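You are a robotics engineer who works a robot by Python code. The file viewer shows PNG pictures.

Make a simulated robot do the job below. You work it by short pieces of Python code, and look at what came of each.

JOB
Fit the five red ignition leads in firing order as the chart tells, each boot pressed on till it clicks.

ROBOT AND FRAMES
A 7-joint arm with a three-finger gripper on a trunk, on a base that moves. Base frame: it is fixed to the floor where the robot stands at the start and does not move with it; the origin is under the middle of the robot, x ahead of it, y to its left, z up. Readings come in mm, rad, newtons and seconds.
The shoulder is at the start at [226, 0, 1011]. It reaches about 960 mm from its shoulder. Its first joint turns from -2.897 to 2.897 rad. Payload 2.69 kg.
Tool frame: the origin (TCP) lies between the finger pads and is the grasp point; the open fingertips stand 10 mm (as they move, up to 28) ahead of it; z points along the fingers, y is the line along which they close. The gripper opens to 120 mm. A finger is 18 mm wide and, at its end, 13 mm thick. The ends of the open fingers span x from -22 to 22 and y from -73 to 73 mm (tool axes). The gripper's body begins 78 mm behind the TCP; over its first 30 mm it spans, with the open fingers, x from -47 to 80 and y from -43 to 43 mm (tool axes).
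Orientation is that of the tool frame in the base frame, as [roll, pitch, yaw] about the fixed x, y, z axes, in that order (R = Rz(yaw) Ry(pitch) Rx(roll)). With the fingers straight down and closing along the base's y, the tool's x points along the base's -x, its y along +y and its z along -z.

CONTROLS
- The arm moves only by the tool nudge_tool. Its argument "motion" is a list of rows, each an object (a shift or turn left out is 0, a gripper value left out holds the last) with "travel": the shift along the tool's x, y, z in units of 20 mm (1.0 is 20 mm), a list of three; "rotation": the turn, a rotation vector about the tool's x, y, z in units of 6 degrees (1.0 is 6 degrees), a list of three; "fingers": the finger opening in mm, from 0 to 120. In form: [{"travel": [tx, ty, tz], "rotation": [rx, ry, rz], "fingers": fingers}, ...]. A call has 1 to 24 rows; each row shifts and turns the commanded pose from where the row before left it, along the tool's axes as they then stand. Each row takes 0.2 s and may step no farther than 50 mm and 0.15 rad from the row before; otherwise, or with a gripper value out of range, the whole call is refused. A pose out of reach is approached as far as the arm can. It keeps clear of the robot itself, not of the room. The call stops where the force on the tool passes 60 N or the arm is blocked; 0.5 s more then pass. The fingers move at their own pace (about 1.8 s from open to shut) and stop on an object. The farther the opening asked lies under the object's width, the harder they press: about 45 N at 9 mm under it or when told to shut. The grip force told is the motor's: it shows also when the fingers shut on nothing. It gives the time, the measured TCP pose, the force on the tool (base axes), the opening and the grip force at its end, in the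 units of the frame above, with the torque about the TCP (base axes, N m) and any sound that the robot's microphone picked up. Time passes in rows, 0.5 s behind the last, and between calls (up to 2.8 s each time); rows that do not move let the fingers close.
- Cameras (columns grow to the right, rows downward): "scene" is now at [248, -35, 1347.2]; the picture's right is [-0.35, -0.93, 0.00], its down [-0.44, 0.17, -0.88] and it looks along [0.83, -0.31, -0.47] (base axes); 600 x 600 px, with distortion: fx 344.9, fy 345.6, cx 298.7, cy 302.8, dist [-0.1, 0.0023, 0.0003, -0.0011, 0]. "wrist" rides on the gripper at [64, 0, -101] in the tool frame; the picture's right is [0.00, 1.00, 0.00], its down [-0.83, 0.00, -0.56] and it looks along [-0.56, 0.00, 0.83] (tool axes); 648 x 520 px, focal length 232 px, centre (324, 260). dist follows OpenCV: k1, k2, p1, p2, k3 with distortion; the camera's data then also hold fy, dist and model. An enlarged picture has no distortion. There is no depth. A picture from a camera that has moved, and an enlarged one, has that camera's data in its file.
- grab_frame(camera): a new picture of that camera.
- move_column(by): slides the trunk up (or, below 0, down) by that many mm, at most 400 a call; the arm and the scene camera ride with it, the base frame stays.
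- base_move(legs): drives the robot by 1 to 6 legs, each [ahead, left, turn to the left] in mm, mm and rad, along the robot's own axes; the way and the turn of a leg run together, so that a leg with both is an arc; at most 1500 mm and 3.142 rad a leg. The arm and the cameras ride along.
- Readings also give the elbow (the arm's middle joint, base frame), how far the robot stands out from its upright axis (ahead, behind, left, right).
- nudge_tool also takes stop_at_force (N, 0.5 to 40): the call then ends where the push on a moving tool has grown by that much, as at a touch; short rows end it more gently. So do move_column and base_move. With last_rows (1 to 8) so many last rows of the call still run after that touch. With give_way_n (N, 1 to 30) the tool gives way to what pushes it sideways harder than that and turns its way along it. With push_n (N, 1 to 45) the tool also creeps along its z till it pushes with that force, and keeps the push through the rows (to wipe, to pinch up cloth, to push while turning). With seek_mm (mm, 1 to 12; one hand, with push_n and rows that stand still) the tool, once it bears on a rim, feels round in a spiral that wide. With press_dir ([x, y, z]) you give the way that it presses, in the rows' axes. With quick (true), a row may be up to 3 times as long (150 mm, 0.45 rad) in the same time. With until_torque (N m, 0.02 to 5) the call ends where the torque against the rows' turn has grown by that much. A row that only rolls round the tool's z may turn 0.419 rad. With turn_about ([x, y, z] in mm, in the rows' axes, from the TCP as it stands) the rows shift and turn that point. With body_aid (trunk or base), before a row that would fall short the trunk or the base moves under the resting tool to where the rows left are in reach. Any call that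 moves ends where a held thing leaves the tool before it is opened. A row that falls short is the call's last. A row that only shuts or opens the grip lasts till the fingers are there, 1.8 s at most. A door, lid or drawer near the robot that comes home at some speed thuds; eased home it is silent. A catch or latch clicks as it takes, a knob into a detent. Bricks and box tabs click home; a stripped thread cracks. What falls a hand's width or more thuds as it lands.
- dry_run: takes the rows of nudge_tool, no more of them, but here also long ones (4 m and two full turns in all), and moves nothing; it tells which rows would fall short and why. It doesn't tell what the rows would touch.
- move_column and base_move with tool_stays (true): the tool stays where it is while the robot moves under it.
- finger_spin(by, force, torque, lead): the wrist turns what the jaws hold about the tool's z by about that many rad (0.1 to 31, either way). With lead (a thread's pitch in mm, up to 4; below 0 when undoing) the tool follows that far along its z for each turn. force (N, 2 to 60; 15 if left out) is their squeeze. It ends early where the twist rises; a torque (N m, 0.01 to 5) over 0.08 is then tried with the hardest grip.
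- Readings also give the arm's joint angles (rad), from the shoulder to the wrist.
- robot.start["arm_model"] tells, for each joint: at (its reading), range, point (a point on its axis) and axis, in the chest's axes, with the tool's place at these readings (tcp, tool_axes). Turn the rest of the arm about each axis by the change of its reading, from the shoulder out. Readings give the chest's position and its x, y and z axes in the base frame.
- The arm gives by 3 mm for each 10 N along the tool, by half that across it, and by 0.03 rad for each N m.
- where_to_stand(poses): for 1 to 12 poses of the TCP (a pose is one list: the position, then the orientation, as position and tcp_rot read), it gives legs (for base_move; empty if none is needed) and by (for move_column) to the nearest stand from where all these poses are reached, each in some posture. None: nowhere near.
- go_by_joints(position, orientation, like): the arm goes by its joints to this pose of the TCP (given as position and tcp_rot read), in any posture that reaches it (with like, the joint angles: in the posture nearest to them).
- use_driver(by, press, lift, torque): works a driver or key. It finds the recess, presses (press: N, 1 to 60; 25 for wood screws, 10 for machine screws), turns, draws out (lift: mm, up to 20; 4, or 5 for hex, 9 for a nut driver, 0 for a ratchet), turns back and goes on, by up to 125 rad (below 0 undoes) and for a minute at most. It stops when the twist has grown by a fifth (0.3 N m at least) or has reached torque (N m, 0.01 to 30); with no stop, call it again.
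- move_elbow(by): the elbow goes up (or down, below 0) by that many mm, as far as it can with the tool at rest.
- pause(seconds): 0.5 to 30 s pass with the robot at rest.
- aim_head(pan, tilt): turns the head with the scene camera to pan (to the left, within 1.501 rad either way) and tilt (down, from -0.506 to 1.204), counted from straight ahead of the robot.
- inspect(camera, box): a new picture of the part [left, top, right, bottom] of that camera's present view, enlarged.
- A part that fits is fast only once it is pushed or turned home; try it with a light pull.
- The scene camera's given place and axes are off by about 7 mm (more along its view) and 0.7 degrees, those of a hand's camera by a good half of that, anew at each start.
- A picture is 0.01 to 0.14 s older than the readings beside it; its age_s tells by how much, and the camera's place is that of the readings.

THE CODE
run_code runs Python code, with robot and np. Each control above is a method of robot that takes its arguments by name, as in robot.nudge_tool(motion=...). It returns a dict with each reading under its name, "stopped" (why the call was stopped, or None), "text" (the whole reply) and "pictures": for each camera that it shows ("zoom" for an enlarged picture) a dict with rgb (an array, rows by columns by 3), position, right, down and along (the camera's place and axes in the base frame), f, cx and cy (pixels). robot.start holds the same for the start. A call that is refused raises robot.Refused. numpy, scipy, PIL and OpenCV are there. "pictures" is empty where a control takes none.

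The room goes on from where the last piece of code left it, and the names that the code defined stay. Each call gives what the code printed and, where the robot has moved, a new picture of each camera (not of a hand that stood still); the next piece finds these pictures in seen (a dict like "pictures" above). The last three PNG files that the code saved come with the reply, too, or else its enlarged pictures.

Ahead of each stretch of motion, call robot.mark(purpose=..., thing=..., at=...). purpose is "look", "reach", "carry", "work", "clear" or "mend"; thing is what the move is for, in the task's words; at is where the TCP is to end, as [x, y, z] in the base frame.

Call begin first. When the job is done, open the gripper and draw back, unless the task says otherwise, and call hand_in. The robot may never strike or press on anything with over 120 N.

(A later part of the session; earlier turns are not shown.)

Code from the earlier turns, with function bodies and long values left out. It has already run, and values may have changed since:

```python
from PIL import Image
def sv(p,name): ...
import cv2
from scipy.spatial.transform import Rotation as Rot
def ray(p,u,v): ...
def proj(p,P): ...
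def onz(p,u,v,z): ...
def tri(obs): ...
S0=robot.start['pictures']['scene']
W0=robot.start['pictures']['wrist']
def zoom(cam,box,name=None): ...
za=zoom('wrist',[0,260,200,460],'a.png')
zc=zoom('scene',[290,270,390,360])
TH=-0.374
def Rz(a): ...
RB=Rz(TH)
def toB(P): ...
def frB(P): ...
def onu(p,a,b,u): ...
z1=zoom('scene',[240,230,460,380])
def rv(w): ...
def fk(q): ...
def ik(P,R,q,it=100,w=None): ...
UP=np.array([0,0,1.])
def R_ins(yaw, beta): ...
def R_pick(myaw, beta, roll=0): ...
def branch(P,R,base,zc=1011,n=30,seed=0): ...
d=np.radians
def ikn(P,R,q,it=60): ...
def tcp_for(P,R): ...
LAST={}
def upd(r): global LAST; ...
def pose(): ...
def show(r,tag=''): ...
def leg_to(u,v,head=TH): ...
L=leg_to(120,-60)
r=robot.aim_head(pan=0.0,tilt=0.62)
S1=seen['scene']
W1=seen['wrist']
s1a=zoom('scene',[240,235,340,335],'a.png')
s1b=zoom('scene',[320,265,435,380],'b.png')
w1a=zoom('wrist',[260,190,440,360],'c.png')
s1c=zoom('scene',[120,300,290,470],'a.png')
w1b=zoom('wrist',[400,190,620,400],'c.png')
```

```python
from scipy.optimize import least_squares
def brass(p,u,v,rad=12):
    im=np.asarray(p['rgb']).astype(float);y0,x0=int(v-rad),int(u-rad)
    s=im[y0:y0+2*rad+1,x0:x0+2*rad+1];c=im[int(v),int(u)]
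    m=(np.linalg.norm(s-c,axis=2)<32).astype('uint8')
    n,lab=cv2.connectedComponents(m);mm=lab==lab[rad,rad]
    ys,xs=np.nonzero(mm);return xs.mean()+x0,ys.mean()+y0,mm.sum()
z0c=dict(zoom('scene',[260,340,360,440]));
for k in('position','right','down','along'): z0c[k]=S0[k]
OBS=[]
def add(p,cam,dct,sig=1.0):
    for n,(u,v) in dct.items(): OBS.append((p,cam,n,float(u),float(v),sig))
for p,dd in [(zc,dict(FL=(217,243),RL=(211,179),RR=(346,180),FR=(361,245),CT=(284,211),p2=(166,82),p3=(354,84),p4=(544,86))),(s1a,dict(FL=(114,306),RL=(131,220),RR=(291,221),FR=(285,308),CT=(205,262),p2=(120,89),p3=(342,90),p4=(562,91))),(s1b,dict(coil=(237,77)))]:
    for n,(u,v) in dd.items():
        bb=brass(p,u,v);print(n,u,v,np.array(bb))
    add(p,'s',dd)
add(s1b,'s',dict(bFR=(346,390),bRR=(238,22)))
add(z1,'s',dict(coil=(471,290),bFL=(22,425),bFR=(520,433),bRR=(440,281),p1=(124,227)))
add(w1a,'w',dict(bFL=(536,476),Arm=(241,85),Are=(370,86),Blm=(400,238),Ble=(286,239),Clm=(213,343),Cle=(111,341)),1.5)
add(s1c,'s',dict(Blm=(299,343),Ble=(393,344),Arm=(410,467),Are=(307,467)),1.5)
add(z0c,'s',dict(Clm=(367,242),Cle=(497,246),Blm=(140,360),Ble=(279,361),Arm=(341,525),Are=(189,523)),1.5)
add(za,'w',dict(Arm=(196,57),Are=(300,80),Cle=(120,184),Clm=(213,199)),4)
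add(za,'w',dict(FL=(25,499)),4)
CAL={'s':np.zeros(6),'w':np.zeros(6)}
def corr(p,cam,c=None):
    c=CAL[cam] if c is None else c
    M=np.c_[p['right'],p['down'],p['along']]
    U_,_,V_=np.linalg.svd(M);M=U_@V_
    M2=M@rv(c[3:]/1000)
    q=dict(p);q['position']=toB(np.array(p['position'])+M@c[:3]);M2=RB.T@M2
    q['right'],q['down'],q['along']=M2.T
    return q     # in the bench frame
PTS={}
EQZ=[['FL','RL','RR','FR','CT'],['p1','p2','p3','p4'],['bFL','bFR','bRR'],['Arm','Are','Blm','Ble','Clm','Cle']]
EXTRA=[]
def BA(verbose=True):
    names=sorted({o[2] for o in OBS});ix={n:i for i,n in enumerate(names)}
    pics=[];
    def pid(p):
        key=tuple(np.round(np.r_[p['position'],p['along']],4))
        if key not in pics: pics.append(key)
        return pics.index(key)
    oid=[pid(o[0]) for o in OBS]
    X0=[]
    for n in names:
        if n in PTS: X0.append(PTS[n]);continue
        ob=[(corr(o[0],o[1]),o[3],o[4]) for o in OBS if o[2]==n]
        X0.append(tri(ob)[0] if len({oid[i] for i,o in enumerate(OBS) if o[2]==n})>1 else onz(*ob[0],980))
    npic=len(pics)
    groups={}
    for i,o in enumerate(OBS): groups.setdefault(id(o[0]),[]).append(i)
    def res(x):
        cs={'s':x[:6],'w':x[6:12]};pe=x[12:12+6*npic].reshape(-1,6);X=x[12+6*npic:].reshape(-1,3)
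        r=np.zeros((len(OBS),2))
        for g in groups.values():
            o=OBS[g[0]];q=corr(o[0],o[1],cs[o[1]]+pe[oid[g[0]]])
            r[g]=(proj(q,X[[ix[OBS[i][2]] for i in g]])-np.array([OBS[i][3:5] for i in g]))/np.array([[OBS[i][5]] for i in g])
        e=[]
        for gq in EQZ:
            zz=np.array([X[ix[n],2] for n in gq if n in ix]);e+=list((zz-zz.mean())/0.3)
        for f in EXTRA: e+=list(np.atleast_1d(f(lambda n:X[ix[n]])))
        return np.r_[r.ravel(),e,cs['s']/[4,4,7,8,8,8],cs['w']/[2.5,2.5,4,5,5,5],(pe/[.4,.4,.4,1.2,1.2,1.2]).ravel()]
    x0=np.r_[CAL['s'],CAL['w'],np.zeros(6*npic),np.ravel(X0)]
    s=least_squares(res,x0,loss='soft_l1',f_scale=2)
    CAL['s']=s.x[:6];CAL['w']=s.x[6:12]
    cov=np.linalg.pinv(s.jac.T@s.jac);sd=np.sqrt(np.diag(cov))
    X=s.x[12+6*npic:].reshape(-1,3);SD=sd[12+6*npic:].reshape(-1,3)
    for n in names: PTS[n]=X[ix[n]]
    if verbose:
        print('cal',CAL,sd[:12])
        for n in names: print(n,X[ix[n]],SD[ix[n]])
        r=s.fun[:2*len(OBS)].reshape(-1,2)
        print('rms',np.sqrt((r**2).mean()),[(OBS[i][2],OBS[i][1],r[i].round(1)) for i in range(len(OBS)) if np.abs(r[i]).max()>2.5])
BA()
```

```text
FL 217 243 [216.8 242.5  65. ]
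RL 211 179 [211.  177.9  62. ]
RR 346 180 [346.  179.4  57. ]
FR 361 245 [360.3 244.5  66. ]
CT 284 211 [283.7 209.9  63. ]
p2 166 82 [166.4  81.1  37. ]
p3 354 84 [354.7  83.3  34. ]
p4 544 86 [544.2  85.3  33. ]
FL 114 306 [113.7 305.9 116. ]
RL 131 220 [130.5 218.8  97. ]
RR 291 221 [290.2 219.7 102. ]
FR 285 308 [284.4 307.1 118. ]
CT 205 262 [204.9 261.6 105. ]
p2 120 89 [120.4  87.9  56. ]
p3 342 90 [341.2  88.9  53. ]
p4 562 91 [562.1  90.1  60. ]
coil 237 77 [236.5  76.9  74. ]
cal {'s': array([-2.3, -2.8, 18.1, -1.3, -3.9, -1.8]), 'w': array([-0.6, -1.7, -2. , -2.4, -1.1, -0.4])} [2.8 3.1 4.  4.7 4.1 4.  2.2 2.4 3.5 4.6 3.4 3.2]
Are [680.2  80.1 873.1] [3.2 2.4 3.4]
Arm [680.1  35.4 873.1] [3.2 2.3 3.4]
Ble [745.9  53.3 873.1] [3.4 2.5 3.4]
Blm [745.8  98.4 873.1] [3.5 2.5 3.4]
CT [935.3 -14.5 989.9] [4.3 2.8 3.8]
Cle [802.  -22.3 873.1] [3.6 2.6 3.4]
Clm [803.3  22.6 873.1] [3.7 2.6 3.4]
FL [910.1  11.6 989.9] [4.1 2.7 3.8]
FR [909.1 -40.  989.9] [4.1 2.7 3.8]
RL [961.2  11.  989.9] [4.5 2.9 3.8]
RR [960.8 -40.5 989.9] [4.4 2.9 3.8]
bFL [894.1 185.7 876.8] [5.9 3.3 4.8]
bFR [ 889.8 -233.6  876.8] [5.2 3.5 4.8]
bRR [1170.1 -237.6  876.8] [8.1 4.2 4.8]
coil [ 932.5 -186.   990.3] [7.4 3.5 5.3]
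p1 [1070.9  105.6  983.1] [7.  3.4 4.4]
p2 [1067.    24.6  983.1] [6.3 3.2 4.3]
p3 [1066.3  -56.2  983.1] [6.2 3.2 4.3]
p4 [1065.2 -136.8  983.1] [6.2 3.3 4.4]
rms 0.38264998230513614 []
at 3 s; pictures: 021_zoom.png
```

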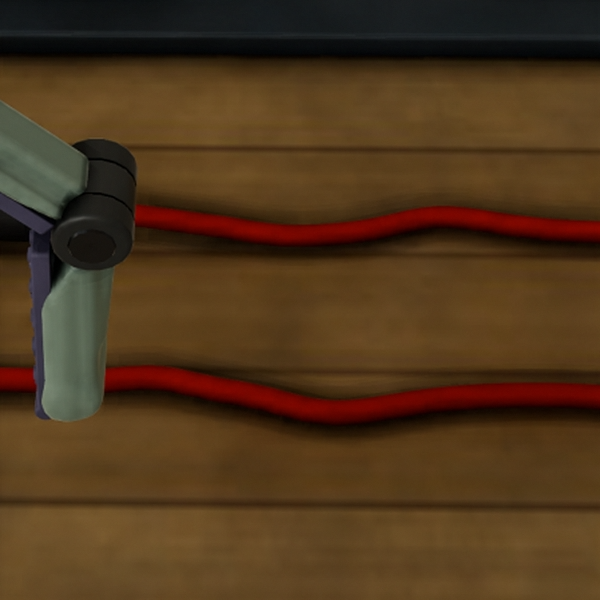

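```python
s1e=zoom('scene',[225,335,305,415],'a.png')
w1c=zoom('wrist',[70,220,250,440],'b.png')
P,R=pose()
def ontool(p,cam,u,v,ax,val,PR=None):
    P,R=PR or pose()
    o,dd=ray(corr(p,cam),u,v);o=(o-P)@R;dd=dd@R
    return o+dd*(val-o[ax])/dd[ax]
for n,(u,v) in dict(tipA=(178,62),tipB=(151,140),tip2A=(141,171),tip2B=(120,234)).items():
    print(n,ontool(w1b,'w',u,v,1,60))
print('pad base',ontool(w1b,'w',352,207,1,60),ontool(w1b,'w',300,293,1,60))
print('knuckle c',ontool(w1b,'w',460,212,0,23),'outer',ontool(w1b,'w',535,243,0,22),'inner',ontool(w1b,'w',385,192,0,22))
print('back',[ontool(w1b,'w',u,v,0,20) for u,v in [(200,58),(248,68),(262,88),(390,180)]])
print('prox',[ontool(w1b,'w',u,v,0,22) for u,v in [(385,230),(424,240),(473,290),(300,440),(350,455),(432,510)]])
z=zoom('scene',[240,235,340,335])
c=corr(s1a,'s')
print('FL collar top front',onu(dict(s1a),0,0,900) is None)
def onplane(c,u,v,ax,val):
    o,dd=ray(c,u,v);return o+dd*(val-o[ax])/dd[ax]
print('tip',onplane(c,114,306,0,PTS['FL'][0]),'collar top',onplane(c,119,367,0,PTS['FL'][0]),'collar bot front',onplane(c,121,396,0,PTS['FL'][0]-9),'collar top front',onplane(c,120,381,0,PTS['FL'][0]-9))
print('dia',onplane(c,98,330,0,910)-onplane(c,134,330,0,910),onplane(c,89,370,0,910)-onplane(c,149,370,0,910))
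print('p3 collar top front',onplane(c,342,152,0,PTS['p3'][0]-9),'hex bottom',onplane(c,342,188,0,PTS['p3'][0]-12))
print('cover bottom',onplane(c,230,119,2,947),'block edge',onplane(c,230,214,2,947))
c1=corr(S1,'s');print('chart',onplane(c1,130,403,2,864),[onplane(corr(S0,'s'),220,245,1,vv) for vv in (220,225,230)],onplane(corr(S0,'s'),220,403,2,864))
c=corr(w1a,'w');print('boot dia',onplane(c,300,59,2,873)-onplane(c,300,112,2,873),'cone start',onplane(c,352,85,2,873),onplane(c,241,85,2,873),onplane(c,370,85,2,873))
```

```text
tipA [22.3 60.   4.3]
tipB [ 4.  60.   4.7]
tip2A [-4.  60.   4.6]
tip2B [-22.5  60.    4.7]
pad base [ 23.   60.  -44.3] [  7.5  60.  -44.3]
knuckle c [ 23.   73.  -45.3] outer [ 22.   78.6 -50.1] inner [ 22.   68.3 -39.6]
back [array([20. , 68.9, 11.9]), array([20. , 76.2,  6.8]), array([20. , 73.6, -2.7]), array([ 20. ,  74.5, -33.8])]
prox [array([ 22. ,  62.2, -47.7]), array([ 22. ,  65.5, -49.6]), array([ 22. ,  64.1, -58. ]), array([ 22. ,  34. , -75.5]), array([ 22. ,  37.3, -76.8]), array([ 22. ,  40.5, -81.1])]
FL collar top front False
tip [910.1  11.9 989.9] collar top [910.1  11.9 967.6] collar bot front [901.1  10.8 963. ] collar top front [901.1  10.7 968.6]
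dia [ 0.  10.9  0. ] [ 0.  18.5  0. ]
p3 collar top front [1057.3  -56.1  962.1] hex bottom [1054.3  -56.   948.7]
cover bottom [1112.1  -11.7  947. ] block edge [1038.3  -15.3  947. ]
chart [745.9 223.1 864. ] [array([ 885.4,  220. , 1132.4]), array([ 905. ,  225. , 1125.9]), array([ 924.5,  230. , 1119.3])] [746.5 219.5 864. ]
boot dia [-19.9  -0.9   0. ] cone start [680.1  74.  873. ] [680.1  35.3 873. ] [680.1  80.3 873. ]
at 3 s; pictures: a.png, b.png
```

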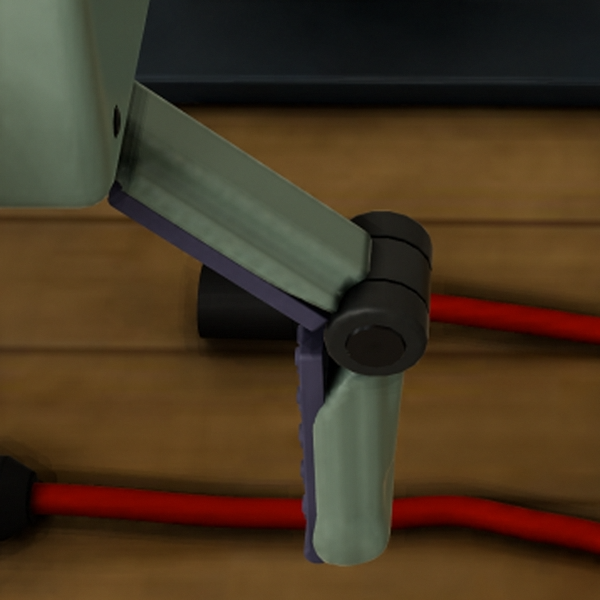

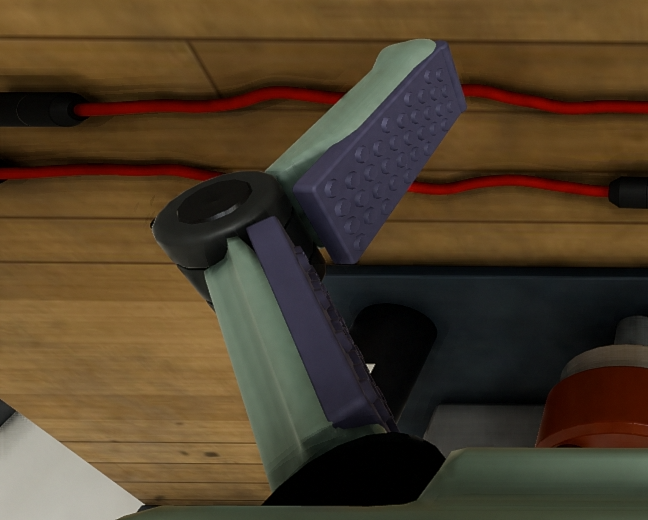

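```python
for n,(u,v) in dict(tipA=(447,42),tipB=(467,111)).items(): print(n,ontool(w1c,'w',u,v,1,-60))
from scipy.interpolate import CubicSpline, PchipInterpolator
from scipy.spatial.transform import RotationSpline, Slerp
def path(way,vmax=36,wmax=0.135,start=None,ease=True,off=np.zeros(3)):
    """way: list of (P,R) TCP poses, bench frame -> list of sampled poses. The point `off` (tool axes) follows the spline."""
    W=[start or pose()]+list(way)
    Ps=np.array([np.asarray(w[0],float)+w[1]@off for w in W]);Rs=Rot.from_matrix(np.array([w[1] for w in W]))
    seg=[max(np.linalg.norm(Ps[i+1]-Ps[i])/vmax,(Rs[i].inv()*Rs[i+1]).magnitude()/wmax,1e-3) for i in range(len(W)-1)]
    T=np.r_[0,np.cumsum(seg)]
    tt=np.linspace(0,T[-1],400)
    pp=PchipInterpolator(T,Ps)(tt) if len(W)>2 else np.array([np.interp(tt,T,Ps[:,k]) for k in range(3)]).T
    rr=Slerp(T,Rs)(tt)
    pp=pp-rr.apply(off)
    c=np.maximum(np.linalg.norm(np.diff(pp,axis=0),axis=1)/vmax,(rr[:-1].inv()*rr[1:]).magnitude()/wmax)+1e-9
    C=np.r_[0,np.cumsum(c)];L=C[-1]
    n=max(1,int(np.ceil(L+(1.3 if ease and L>1.2 else 0))))
    w=np.ones(n)
    if ease and n>=3: w[0]=0.55;w[-1]=0.4
    if ease and n>=6: w[-2]=0.8
    s=np.cumsum(w)/w.sum()*L
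    ts=np.interp(s,C,tt)
    pf=np.array([np.interp(ts,tt,pp[:,k]) for k in range(3)]).T;rf=Slerp(T,Rs)(np.clip(ts,0,T[-1])).as_matrix()
    return [(pf[i],rf[i]) for i in range(n)]
def rows_of(ps,fingers=None,start=None):
    P,R=start or pose();rows=[]
    for i,(p,Rn) in enumerate(ps):
        row=dict(travel=(R.T@(p-P)/20).tolist(),rotation=(Rot.from_matrix(R.T@Rn).as_rotvec()/np.radians(6)).tolist())
        f=fingers[i] if isinstance(fingers,(list,np.ndarray)) else fingers
        if f is not None: row['fingers']=float(f)
        rows.append(row);P,R=p,Rn
    return rows
def chest():
    A=RB.T@np.array(LAST['chest axes']).T
    return toB(LAST['chest position']),A
def simq(ps,q=None,ch=None):
    q=np.array(LAST['joint angles'] if q is None else q,float);c,A=ch or chest();out=[]
    for p,R in ps:
        q,ok=ik(A.T@(p-c),A.T@R,q,30);pts=fk(q)[2]
        out.append((ok,q.copy(),c+A@pts[3],c+A@pts[5]))
    return out
def check(ps,fingers=None):
    rows=rows_of(ps,fingers);o=simq(ps)
    np.set_printoptions(precision=2)
    print(len(rows),'rows; model ok',all(a[0] for a in o),'end q',o[-1][1],'elbow',o[-1][2].round(),'wrist',o[-1][3].round())
    np.set_printoptions(precision=1)
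    if len(rows)<=24: print(robot.dry_run(motion=rows)['text'])
    return rows
def run(ps,fingers=None,tag='',**kw):
    rows=rows_of(ps,fingers)
    for i in range(0,len(rows),24):
        r=robot.nudge_tool(motion=rows[i:i+24],**kw);show(r,tag)
        if r['stopped']: break
    P,R=pose();print('   err',P-ps[-1][0],np.degrees(Rot.from_matrix(R@ps[-1][1].T).as_rotvec()))
    return r
def mark(purpose,thing,P): robot.mark(purpose=purpose,thing=thing,at=[float(a) for a in frB(P)])
BETA=d(20);TIP=27.5;RBOOT=10
def grasp_pose(mouth,myaw,zsurf,s0=28,beta=BETA,roll=0,gap=0):
    R=R_pick(myaw,beta,roll);m=np.array([np.cos(myaw),np.sin(myaw),0])
    G=np.array([mouth[0],mouth[1],zsurf+RBOOT])-m*s0
    depth=(RBOOT-22*np.sin(beta))/np.cos(beta)
    return G-R[:,2]*(TIP-depth)+UP*gap,R
myaw=np.arctan2(*(PTS['Clm']-PTS['Cle'])[[1,0]]);print(np.degrees(myaw))
Pg,Rg=grasp_pose(PTS['Clm'],myaw,863);print(Pg)
ps=path([(Pg+[-30,0,75],Rg),(Pg+UP*38,Rg)])
ps=path([(Pg+[-25,0,80],Rg@rv([0,0,0.25])),(Pg+UP*38,Rg)])
rows=check(ps,38)
for p,R in ps: print(p,R[:,2].round(2))
```

```text
tipA [ 10.2 -60.    1.9]
tipB [ -8.  -60.    1.7]
88.35313496216476
[802.3 -13.9 896.4]
14 rows; model ok True end q [-0.96  2.14  1.58  1.9   1.25  1.65  0.7 ] elbow [ 552.  164. 1204.] wrist [ 800.  -94. 1156.]
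every row is in reach
[ 653.6   34.2 1000.2] [ 0.  0. -1.]
[665.5  25.8 999.8] [ 0.   0.1 -1. ]
[677.5  18.1 999.1] [ 0.   0.1 -1. ]
[689.5  11.1 998. ] [ 0.1  0.1 -1. ]
[701.6   4.9 996.5] [ 0.1  0.1 -1. ]
[713.7  -0.5 994.5] [ 0.1  0.2 -1. ]
[725.9  -5.  992.1] [ 0.1  0.2 -1. ]
[738.1  -8.7 989.2] [ 0.1  0.2 -1. ]
[750.3 -11.4 985.8] [ 0.1  0.3 -1. ]
[762.6 -13.1 981.8] [ 0.   0.3 -0.9]
[774.9 -13.8 977.3] [ 0.   0.3 -0.9]
[787.3 -13.9 964.6] [ 0.   0.3 -0.9]
[797.3 -13.9 944.5] [ 0.   0.3 -0.9]
[802.3 -13.9 934.4] [ 0.   0.3 -0.9]
at 3 s; pictures: scene, wrist
```

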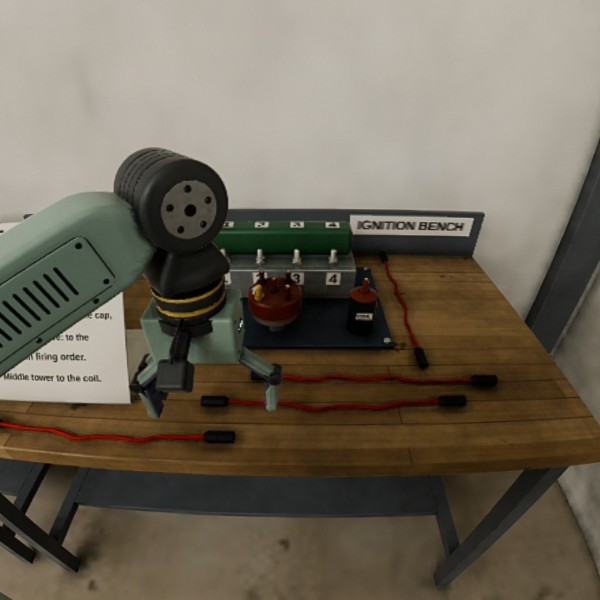

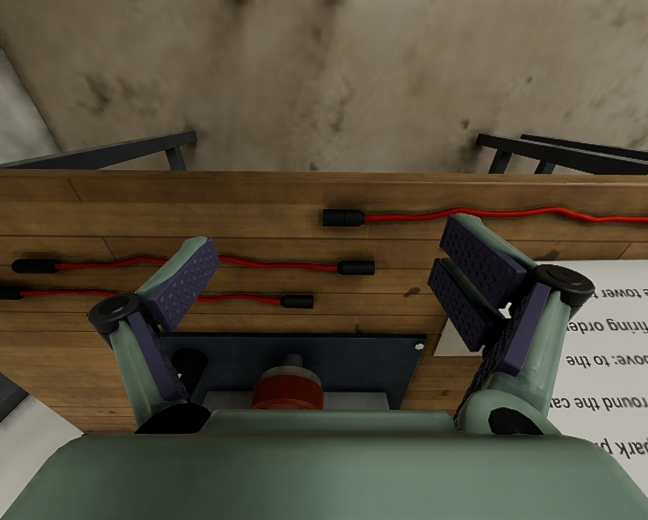

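```python
mark('reach','first lead, left boot',Pg)
r=run(ps,38)
```

```text
t 6.4 stop: None | P [803.8 -14.1 934.3] F [-0.3 -0.2  0.1] w 38.4 g 0.0 q [-0.951, 2.004, 1.492, 1.897, 1.346, 1.78, 0.661] elbow [ 565.6  182.6 1166. ]
    joints allow a turn about the tool's z of: [2.269, -3.665]
   err [ 1.5 -0.2 -0.1] [-0.2  0.1 -0.1]
at 6 s; pictures: scene, wrist
```

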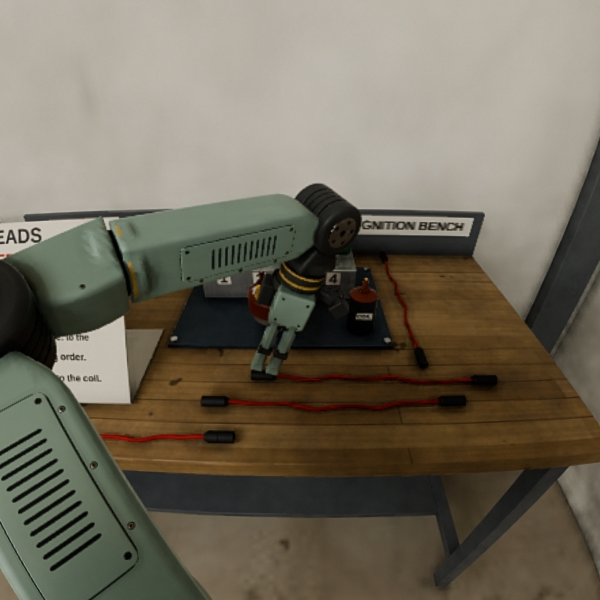

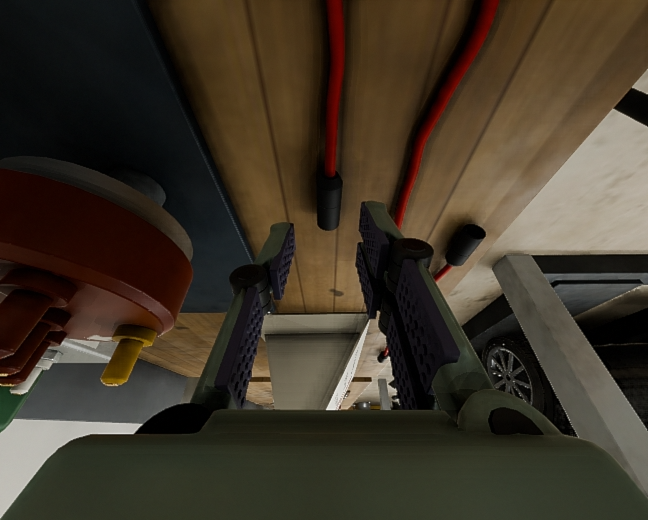

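```python
W2=seen['wrist'];S2=seen['scene']
w2a=zoom('wrist',[260,160,400,272],'a.png')
w2b=zoom('wrist',[0,270,170,406],'b.png')
s2a=zoom('scene',[230,290,330,390],'c.png')
for n in ['Clm','Cle','FL','Arm','Are']:
    print(n,proj(corr(w2a,'w'),PTS[n]),proj(corr(w2b,'w'),PTS[n]),proj(corr(W2,'w'),PTS[n]))
```

```text
Clm [298.9 291.7] [1237.2 -179. ] [324.6 222.8]
Cle [300.9  62.3] [1238.9 -367.8] [325.  173.3]
FL [-724.6 1029. ] [394.3 428.2] [103.4 382.1]
Arm [975.4 330.5] [1794.4 -147. ] [470.8 231.2]
Are [874.2 473.5] [1711.   -29.2] [448.9 262.1]
at 6 s; pictures: a.png, b.png, c.png
```

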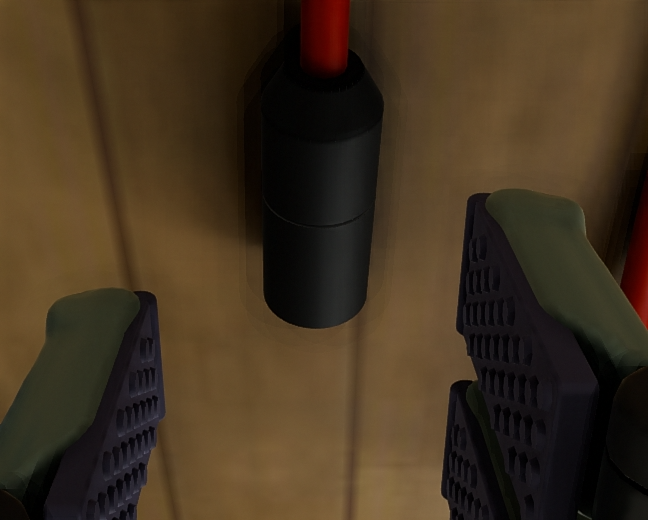

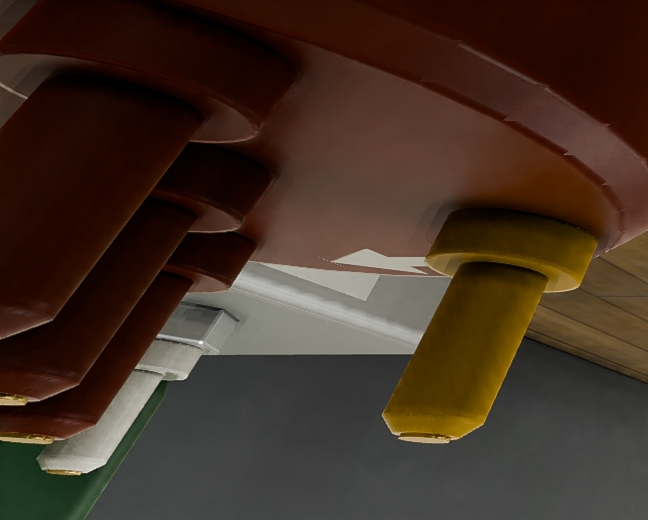

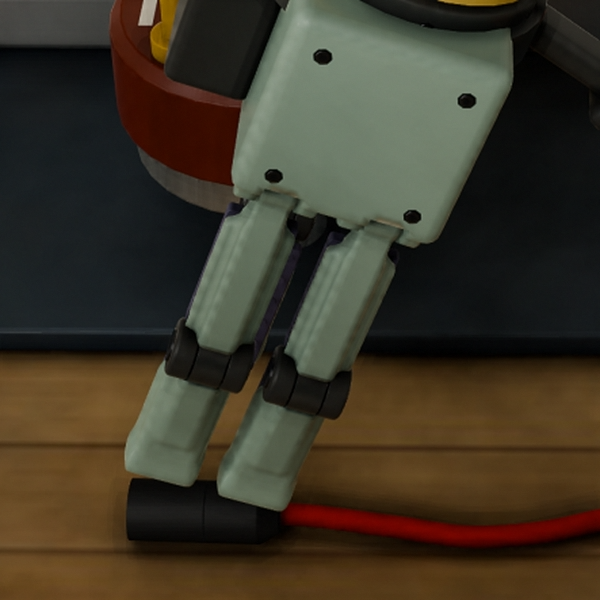

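```python
P,R=pose()
def camtool(p,r):
    Rr=Rot.from_euler('xyz',r['tcp_rot']).as_matrix();M=np.c_[p['right'],p['down'],p['along']]
    return (np.array(p['position'])-r['position'])@Rr, Rr.T@M
np.set_printoptions(precision=4)
print(camtool(W0,robot.start));print(camtool(W2,LAST));print(camtool(w2a,LAST))
print(camtool(W1,dict(position=[616.6,-200.0,1000.2],tcp_rot=[3.141,0,2.762])))
print(W2['position'],w2a['position'],LAST['position'])
np.set_printoptions(precision=1)
```

```text
(array([  64.9977,   -0.1325, -102.8654]), array([[ 0.0027, -0.8318, -0.5552],
       [ 1.    ,  0.0035, -0.0003],
       [ 0.0022, -0.5552,  0.8318]]))
(array([  63.4368,    1.1597, -102.0606]), array([[ 0.0059, -0.8317, -0.5551],
       [ 1.    ,  0.0041,  0.0046],
       [-0.0015, -0.5551,  0.8317]]))
(array([  63.4368,    1.1597, -102.0606]), array([[ 0.0059, -0.8317, -0.5551],
       [ 1.    ,  0.0041,  0.0046],
       [-0.0015, -0.5551,  0.8317]]))
(array([  64.7726,   -2.2014, -102.3013]), array([[ 0.0055, -0.8315, -0.5553],
       [ 0.9999,  0.0042,  0.0037],
       [-0.0007, -0.5553,  0.8316]]))
[ 705.1 -393.1 1008.8] [ 705.1 -393.1 1008.8] [743.1, -306.8, 934.3]
at 6 s; pictures: none, as the robot has not moved
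```

```python
np.set_printoptions(precision=4)
for p in (W0,W1,W2,S0,S1,S2): print(toB(p['position']),p['position'],p['right'],p['along'])
g=robot.grab_frame(camera='wrist');print(g.keys());print(g['pictures']['wrist']['position'],g['text'])
q=np.array(LAST['joint angles']);c,A=chest();p,Rm,_,_=fk(q);print(c+A@p,pose()[0],Rot.from_matrix(A@Rm@pose()[1].T).as_rotvec(),c)
np.set_printoptions(precision=1)
```

```text
[ 390.7307  262.7106 1102.    ] [ 459.7  101.8 1102. ] [-0.0043  1.     -0.0006] [ 0.556   0.0019 -0.8312]
[ 582.2607   37.1954 1102.5   ] [ 555.6 -178.1 1102.5] [0.3654 0.9308 0.0013] [ 0.5173 -0.2019 -0.8316]
[ 799.9747 -108.3238 1008.8   ] [ 705.1 -393.1 1008.8] [-0.922   0.3872  0.0009] [ 0.3109  0.7418 -0.5941]
[ 243.6436   58.0242 1347.2   ] [ 248.   -35.  1347.2] [-0.355  -0.9349  0.    ] [ 0.8261 -0.3136 -0.4682]
[ 372.3662  -62.4779 1334.3   ] [ 323.8 -194.2 1334.3] [-0.369  -0.9294  0.    ] [ 0.7562 -0.3003 -0.5814]
[ 372.2731  -62.5145 1334.4   ] [ 323.7 -194.2 1334.4] [-0.3689 -0.9295  0.    ] [ 0.7563 -0.3002 -0.5813]
dict_keys(['stopped', 'text', 'taken', 'pictures'])
[ 705.1 -393.1 1008.8] taken
[803.6742 -14.792  933.6328] [803.8189 -14.1064 934.3   ] [ 0.0002 -0.0016  0.0017] [ 247.928   -62.6525 1010.6   ]
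at 6 s; pictures: none, as the robot has not moved
```

```python
_ct=[camtool(W0,robot.start),camtool(W2,LAST),camtool(W1,dict(position=[616.6,-200.0,1000.2],tcp_rot=[3.141,0,2.762]))]
MP=np.mean([a[0] for a in _ct],0);MR=Rot.from_matrix([a[1] for a in _ct]).mean().as_matrix()
def pose_of(p):
    M=np.c_[p['right'],p['down'],p['along']];U_,_,V_=np.linalg.svd(M);M=U_@V_
    R=M@MR.T;return toB(np.array(p['position'])-R@MP),RB.T@R
_pc={}
def pose():
    k=(LAST.get('time_s'),tuple(LAST['position']))
    if k not in _pc: _pc[k]=pose_of(robot.grab_frame(camera='wrist')['pictures']['wrist'])
    return _pc[k]
print(pose()[0])
add(w2a,'w',dict(Cle=(324,72),Clm=(315.5,288)),2.5)
add(w2b,'w',dict(FL=(425,440),RL=(25,439),p1=(64,472)),1.5)
add(w2b,'w',dict(CT=(3,399)),3)
add(s2a,'s',dict(Clm=(128,510),Cle=(283,515)),2)
FOBS=[(w1b,120,1,22,178,62),(w1b,120,1,4,151,140),(w1b,120,1,-4,141,171),(w1b,120,1,-22,120,234),(w1c,120,-1,9,447,42),(w1c,120,-1,-9,467,111),
(w2a,38,-1,9,157,295),(w2a,38,-1,-9,165,415),(w2a,38,1,22,469,197),(w2a,38,1,4,457,330),(w2a,38,1,-4,452,383),(w2a,38,1,-22,443,495)]
def fres(c,f):
    T={120:f[0],38:f[1]};r=[]
    for p,w,sg,x,u,v in FOBS:
        Pp,Rp=pose_of(p);cx=13*np.sign(x) if sg>0 else 0
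        X=np.array([cx+(x-cx)*f[3]/9,sg*(w/2+f[2]),T[w]])
        r+=list((proj(corr(p,'w',c),Pp+Rp@X)-[u,v])/3)
    return np.r_[r,(f[0]-8.5)/2,(f[2]-0.7)/0.7,(f[3]-8.8)/0.5]
s=least_squares(lambda x:np.r_[fres(x[:6],x[6:]),x[:6]/[2.5,2.5,4,5,5,5]],np.r_[np.zeros(6),8,26,0.5,9])
print(s.x,s.fun[:24].round(1),np.sqrt(np.diag(np.linalg.inv(s.jac.T@s.jac))))
FP=s.x[6:].copy()
def BA(verbose=True,only=None):
    global FP
    names=sorted({o[2] for o in OBS});ix={n:i for i,n in enumerate(names)}
    X0=[]
    for n in names:
        if n in PTS: X0.append(PTS[n]);continue
        ob=[(corr(o[0],o[1]),o[3],o[4]) for o in OBS if o[2]==n]
        X0.append(tri(ob)[0] if len({tuple(np.round(o[0]['position'],-1)) for o in ob})>1 else onz(*ob[0],980))
    groups={}
    for i,o in enumerate(OBS): groups.setdefault(id(o[0]),[]).append(i)
    def res(x):
        cs={'s':x[:6],'w':x[6:12]};X=x[16:].reshape(-1,3)
        r=np.zeros((len(OBS),2))
        for g in groups.values():
            o=OBS[g[0]];q=corr(o[0],o[1],cs[o[1]])
            r[g]=(proj(q,X[[ix[OBS[i][2]] for i in g]])-np.array([OBS[i][3:5] for i in g]))/np.array([[OBS[i][5]] for i in g])
        e=[]
        for gq in EQZ:
            zz=np.array([X[ix[n],2] for n in gq if n in ix]);e+=list((zz-zz.mean())/0.3)
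        for f in EXTRA: e+=list(np.atleast_1d(f(lambda n:X[ix[n]])))
        return np.r_[r.ravel(),e,cs['s']/[4,4,7,8,8,8],cs['w']/[2.5,2.5,4,5,5,5],fres(cs['w'],x[12:16])]
    x0=np.r_[CAL['s'],CAL['w'],FP,np.ravel(X0)]
    s=least_squares(res,x0,loss='soft_l1',f_scale=2)
    CAL['s']=s.x[:6];CAL['w']=s.x[6:12];FP=s.x[12:16]
    cov=np.linalg.pinv(s.jac.T@s.jac);sd=np.sqrt(np.diag(cov))
    X=s.x[16:].reshape(-1,3);SD=sd[16:].reshape(-1,3)
    for n in names: PTS[n]=X[ix[n]]
    if verbose:
        print('cal',CAL,FP,sd[:16])
        for n in (only or names): print(n,X[ix[n]],SD[ix[n]])
        r=s.fun[:2*len(OBS)].reshape(-1,2)
        print('rms',np.sqrt((r**2).mean()),[(OBS[i][2],OBS[i][1],r[i].round(1)) for i in range(len(OBS)) if np.abs(r[i]).max()>2.5])
BA()
```

```text
[802.1 -13.  934.3]
[-1.3 -3.2  0.9  1.9 -1.7  2.1  7.2 25.5  0.3  9. ] [-0.8  0.1 -0.2  0.2 -0.2  0.2  0.1 -0.1 -0.4  0.2 -0.4 -0.6 -0.1 -0.2
  0.3  0.2  0.5 -0.4  0.3  0.1  0.2  0.4 -0.2 -0.3] [0.7 1.1 1.6 4.8 4.6 3.1 1.7 1.9 0.2 0.2]
cal {'s': array([-2.6, -2.3, 20.9, -3.9, -2.5, -2.5]), 'w': array([-1.1, -2.9, -1.4, -1.7, -3.3,  0.7])} [ 5.7 24.3  0.6  9.1] [1.5 1.7 1.5 2.4 2.5 1.8 0.4 1.  1.1 2.2 2.  1.8 1.6 1.7 0.2 0.2]
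Are [679.  79. 873.] [0.6 0.5 1.4]
Arm [678.8  34.5 873. ] [0.5 0.5 1.4]
Ble [744.2  52.2 873. ] [0.6 0.5 1.4]
Blm [744.1  97.  873. ] [0.7 0.6 1.4]
CT [930.3 -14.9 989.8] [0.8 0.6 1.4]
Cle [799.4 -22.6 873.2] [0.4 0.5 1.4]
Clm [801.2  21.5 872.8] [0.4 0.5 1.4]
FL [905.8  10.8 989.8] [0.6 0.6 1.4]
FR [905.  -40.3 989.7] [1.  0.6 1.4]
RL [956.8  10.  989.7] [0.9 0.7 1.4]
RR [956.  -40.8 989.7] [1.1 0.7 1.4]
bFL [890.6 183.2 877.2] [3.6 1.5 2.9]
bFR [ 886.3 -232.5  877.2] [3.1 1.2 2.9]
bRR [1163.1 -236.3  877.2] [4.9 1.4 2.9]
coil [ 927.1 -184.7  990.8] [5.6 1.6 3.7]
p1 [1063.5  104.   982.6] [1.7 1.3 1.5]
p2 [1061.3   23.5  982.6] [1.8 0.9 1.6]
p3 [1060.7  -56.6  982.6] [1.8 0.8 1.6]
p4 [1059.7 -136.4  982.6] [1.7 0.8 1.6]
rms 0.516559554104232 []
at 6 s; pictures: none, as the robot has not moved
```

```python
TIP=26.5
def descend(Pg,Rg,w=32,over=3.5,slow=4.0,step=0.8,F=3):
    ps=path([(Pg+UP*slow,Rg)],vmax=6,ease=False)
    n=int(np.ceil((slow+over)/step))
    ps+=[(Pg+UP*(slow-step*(i+1)),Rg) for i in range(n)]
    assert len(ps)<=24,len(ps)
    return run(ps,w,stop_at_force=F)
myaw=np.arctan2(*(PTS['Clm']-PTS['Cle'])[[1,0]]);print(np.degrees(myaw))
Pg,Rg=grasp_pose(PTS['Clm'],myaw,863,roll=d(4));print(Pg)
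r=descend(Pg,Rg)
P,R=pose();print(P,P-Pg)
w3a=zoom('wrist',[260,170,400,282],'a.png');s3a=zoom('scene',[230,320,310,400],'b.png')
```

```text
87.68407643046247
[801.3 -14.7 895.4]
 t 9.9 stop: None | P [802.3 -16.8 893.7] F [-0.1  0.7  1.6] w 32.3 g 0.0 q [-0.908, 1.953, 1.576, 1.892, 1.37, 1.768, 0.667] elbow [ 581.5  177.2 1145.4]
    joints allow a turn about the tool's z of: [2.269, -3.665]
   err [ 1.  -2.2  2.3] [ 0.3 -0.1 -0.2]
[802.3 -16.8 893.7] [ 1.  -2.2 -1.7]
at 10 s; pictures: scene, wrist, a.png, b.png
```

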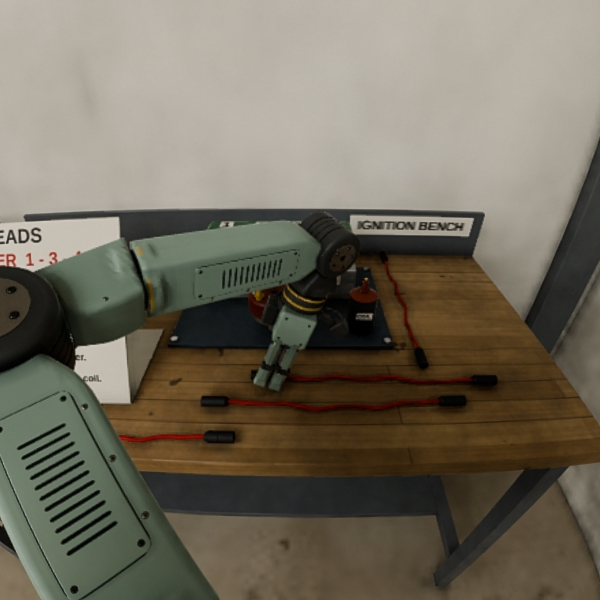

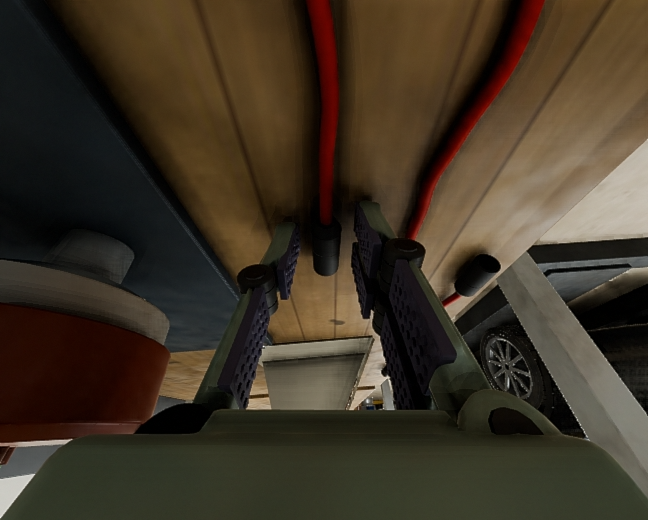

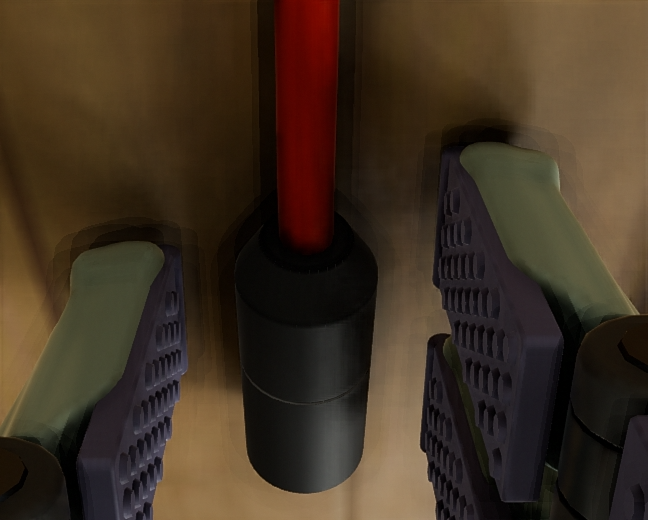

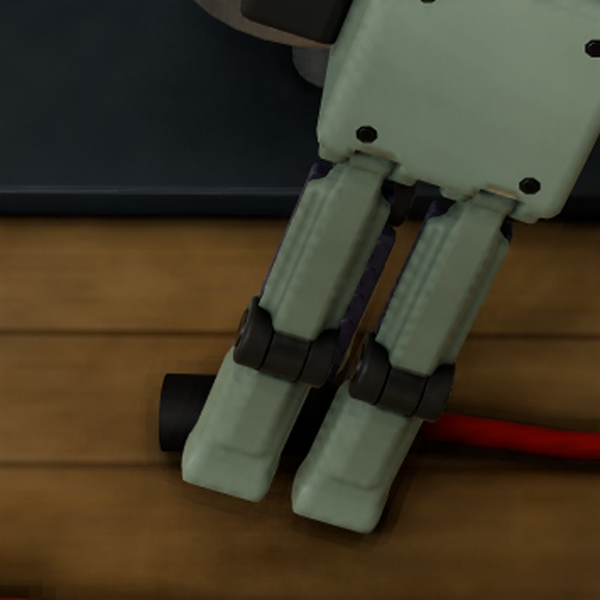

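```python
r=robot.pause(seconds=0.5);show(r)
def circ(C,a,rad,n=60):
    a=a/np.linalg.norm(a);e1=np.cross(a,[0.3,0.5,0.8]);e1/=np.linalg.norm(e1);e2=np.cross(a,e1);t=np.linspace(0,2*np.pi,n)
    return C+rad*(np.outer(np.cos(t),e1)+np.outer(np.sin(t),e2))
def bright(p,g=0.5): return (255*(np.asarray(p['rgb'])/255.)**g).astype('uint8').copy()
def draw_boot(im,c,M,a,col=(0,255,0)):   # M mouth centre, a axis mouth->wire
    for s_,rad in [(0,RBOOT),(SEAM,RBOOT),(SCONE,RBOOT),(BLEN,6.5)]:
        cv2.polylines(im,[(proj(c,circ(M+a*s_,a,rad))*16).astype('int32')],True,col,1,cv2.LINE_AA,4)
SEAM=23;SCONE=38.5;BLEN=44.5
def ov(p,cam,boots,name,pts=()):
    im=bright(p);c=corr(p,cam)
    for M,a in boots: draw_boot(im,c,M,a)
    for X in pts: cv2.circle(im,tuple((proj(c,X)*16).astype(int)),40,(0,255,255),1,cv2.LINE_AA,4)
    Image.fromarray(im).save(name)
a=PTS['Cle']-PTS['Clm'];a/=np.linalg.norm(a)
ov(w3a,'w',[(PTS['Clm'],a)],'a.png');ov(w1a,'w',[(PTS['Clm'],a),(PTS['Arm'],np.array([0,1.,0]))],'b.png')
P,R=pose();print('mouth in tool',(PTS['Clm']-P)@R,'entry',(PTS['Cle']-P)@R)
```

```text
t 10.4 stop: None | P [802.3 -16.9 893.7] F [0.4 0.8 2.3] w 32.3 g 0.0 q [-0.908, 1.953, 1.576, 1.892, 1.37, 1.768, 0.667] elbow [ 581.5  177.2 1145.4]
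    mean force: [-0.09, -0.23, 1.37]
mouth in tool [-28.6   1.3  33. ] entry [12.7  1.2 17.3]
at 10 s; pictures: scene, wrist, a.png, b.png
```

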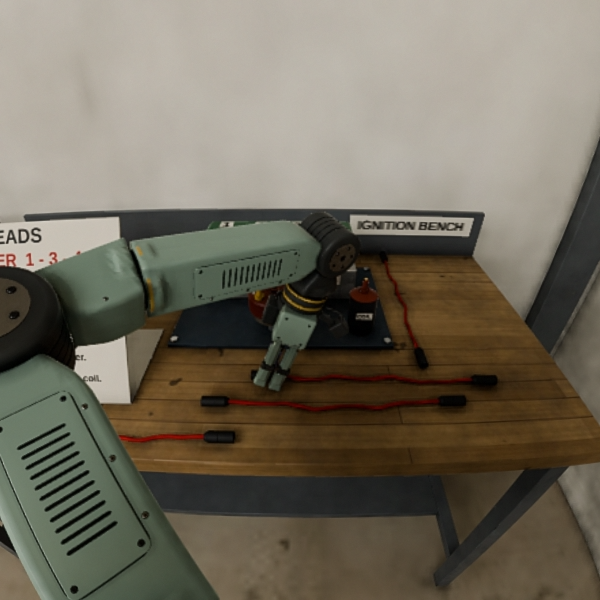

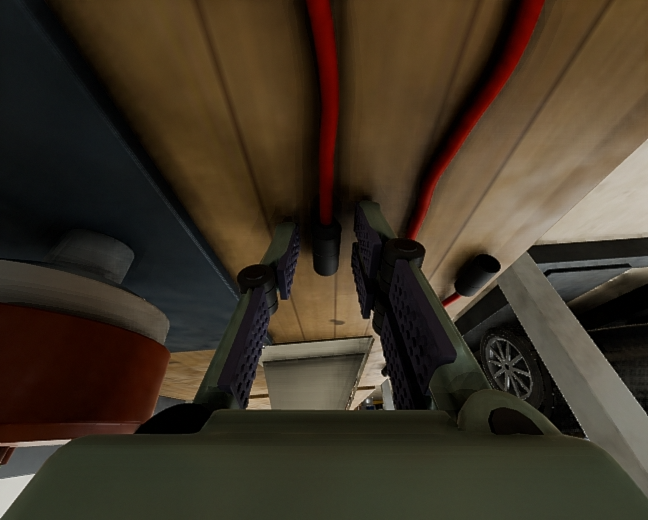

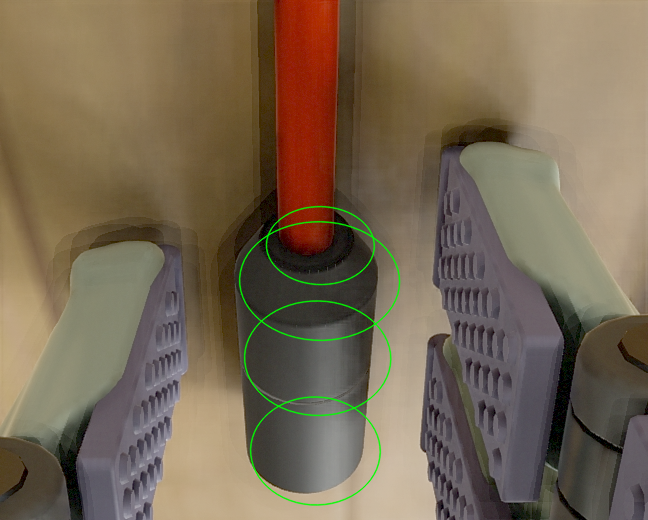

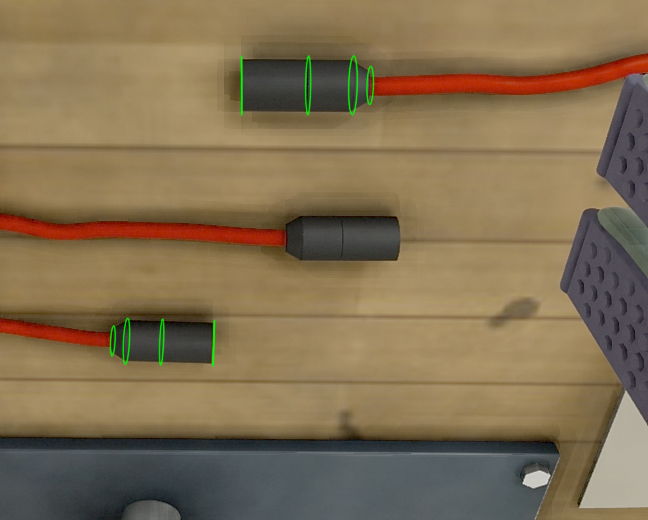

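```python
RBOOT=9
mark('reach','first lead, left boot',pose()[0])
r=robot.nudge_tool(motion=[dict(fingers=8)]);show(r)
w4a=zoom('wrist',[260,170,400,282]);Image.fromarray(bright(w4a)).save('a.png');s4a=zoom('scene',[230,320,310,400]);Image.fromarray(bright(s4a)).save('b.png')
print(toB(r['position']))
```

```text
t 11.4 stop: None | P [801.  -16.6 891.8] F [-1.6 -0.3  2.5] w 17.9 g 36.3 q [-0.908, 1.951, 1.578, 1.89, 1.367, 1.77, 0.665] elbow [ 584.8  178.3 1146.7]
    mean force: [-1.33, 0.48, 2.53] / joints allow a turn about the tool's z of: [2.269, -3.665]
[800.8 -17.3 892.9]
at 11 s; pictures: scene, wrist, a.png, b.png
```

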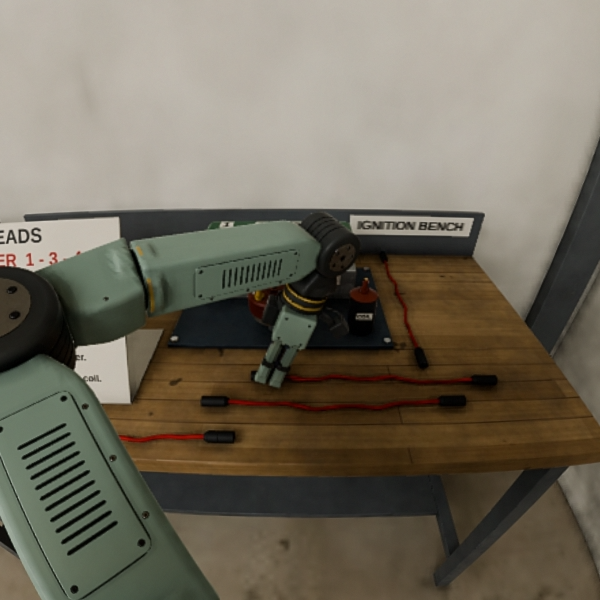

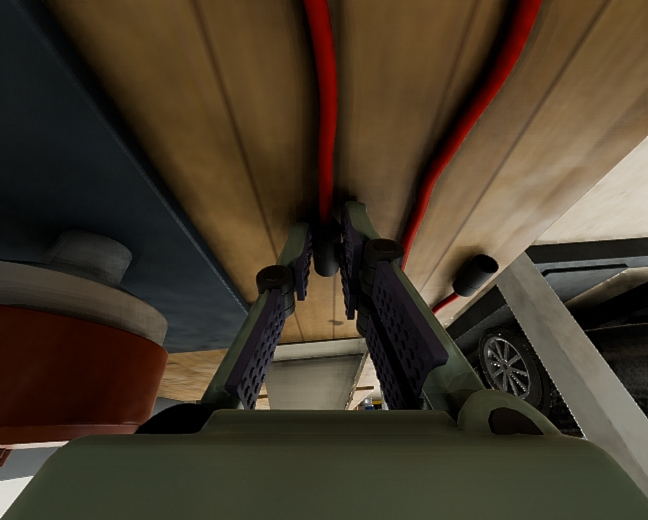

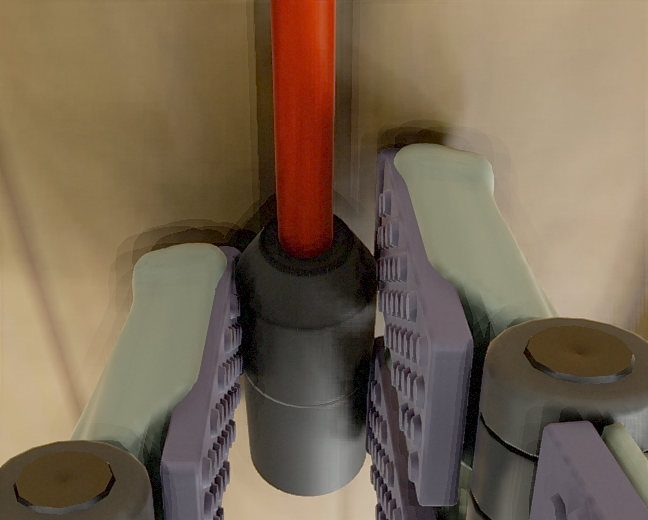

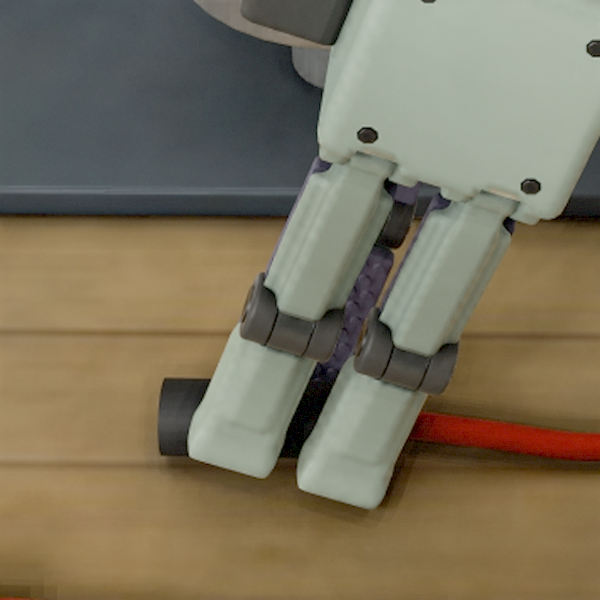

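```python
from scipy.ndimage import gaussian_filter, map_coordinates
from scipy.optimize import minimize
def pose():
    k=(LAST.get('time_s'),tuple(LAST['position']))
    if k not in _pc:
        P1,R1=pose_of(robot.grab_frame(camera='wrist')['pictures']['wrist'])
        P2=toB(LAST['position']);R2=RB.T@Rot.from_euler('xyz',LAST['tcp_rot']).as_matrix()
        c,A=chest();p,Rm,_,_=fk(np.array(LAST['joint angles']));P3=c+A@p;R3=A@Rm
        _pc[k]=(0.35*P1+0.4*P2+0.25*P3,Rot.from_matrix([R1,R2,R3]).mean().as_matrix())
    return _pc[k]
def toolcam(p):     # corrected camera in the tool frame
    c=CAL['w'];M=MR@rv(c[3:]/1000);q=dict(p);q['position']=MP+MR@c[:3];q['right'],q['down'],q['along']=M.T;return q
def boot_curves(c,M,a):
    o=np.array(c['position']);w=o-M;wp=w-(w@a)*a;D=np.linalg.norm(wp);e1=wp/D;e2=np.cross(a,e1)
    ph=np.arccos(RBOOT/D);cs=[]
    s_=np.linspace(1,SCONE-1,30)[:,None]
    for sg in(1,-1): cs.append(M+a*s_+RBOOT*(e1*np.cos(ph)+sg*e2*np.sin(ph)))
    t=np.linspace(-ph,ph,30)[:,None]*0.9
    for s0_ in(0,SEAM,SCONE): cs.append(M+a*s0_+RBOOT*(e1*np.cos(t)+e2*np.sin(t)))
    return cs
def draw_curves(im,c,M,a,col=(0,255,0)):
    for cu in boot_curves(c,M,a):
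        for x in proj(c,cu)[::2]: cv2.circle(im,tuple((x*16).astype(int)),12,col,-1,cv2.LINE_AA,4)
def fit_boot(c,M0,a0,pts,prior=(3,3,3,0.1,0.1),extra=None):
    """pts: list of (curve index, u, v); 0/1 = either silhouette, 2 mouth arc, 3 seam arc, 4 cone-start arc"""
    b1=np.cross(a0,[0.1,0.2,0.97]);b1/=np.linalg.norm(b1);b2=np.cross(a0,b1)
    def un(x):
        a=a0+b1*x[3]+b2*x[4];return M0+x[:3],a/np.linalg.norm(a)
    def dist(poly,p):
        A=poly[:-1];B=poly[1:];t=np.clip(((p-A)*(B-A)).sum(1)/((B-A)**2).sum(1),0,1);Q=A+(B-A)*t[:,None];dd=np.linalg.norm(Q-p,axis=1);i=dd.argmin()
        n=(B-A)[i];n=np.array([-n[1],n[0]])/np.linalg.norm(n);return (p-Q[i])@n,dd[i]
    def res(x):
        M,a=un(x);cs=[proj(c,cu) for cu in boot_curves(c,M,a)];r=[]
        for k,u,v in pts:
            p=np.array([u,v],float)
            r.append(min(dist(cs[0],p),dist(cs[1],p),key=lambda z:z[1])[0] if k<2 else dist(cs[k],p)[0])
        return np.r_[r,x/np.array(prior),extra(M,a) if extra else []]
    s=least_squares(res,np.zeros(5));M,a=un(s.x)
    return M,a,s.fun[:len(pts)].round(1),np.sqrt(np.diag(np.linalg.pinv(s.jac.T@s.jac)))
# boot dimensions from the side view
c=corr(w1a,'w');print([onz(c,u,85,872+9)[1]-onz(c,241,85,872+9)[1] for u in (307,351)],onz(c,370,85,877)[1]-onz(c,241,85,881)[1])
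pts=[(0,236,290),(0,246,450),(0,378,280),(0,363,455),(2,305,493),(2,262,477),(2,348,478),(3,305,403),(3,256,385),(3,356,385),(4,305,326)]
P3,R3=pose_of(w3a)
M,a,e,sd=fit_boot(toolcam(w3a),np.array([-28.6,0,33]),np.array([.94,0,-.342]),pts);print(M,a*100,e,sd)
im=bright(w3a);draw_curves(im,toolcam(w3a),M,a);Image.fromarray(im).save('a.png')
```

```text
[np.float64(22.073580877634008), np.float64(36.78662535766535)] 43.890161529273165
[-27.8  -0.2  33.2] [ 93.4  -0.2 -35.6] [ 0.4 -0.8 -0.4  0.4 -0.4 -0.4  0.2  0.5  0.3  0.2 -0.4] [0.7 0.1 0.8 0.  0. ]
at 11 s; pictures: a.png
```

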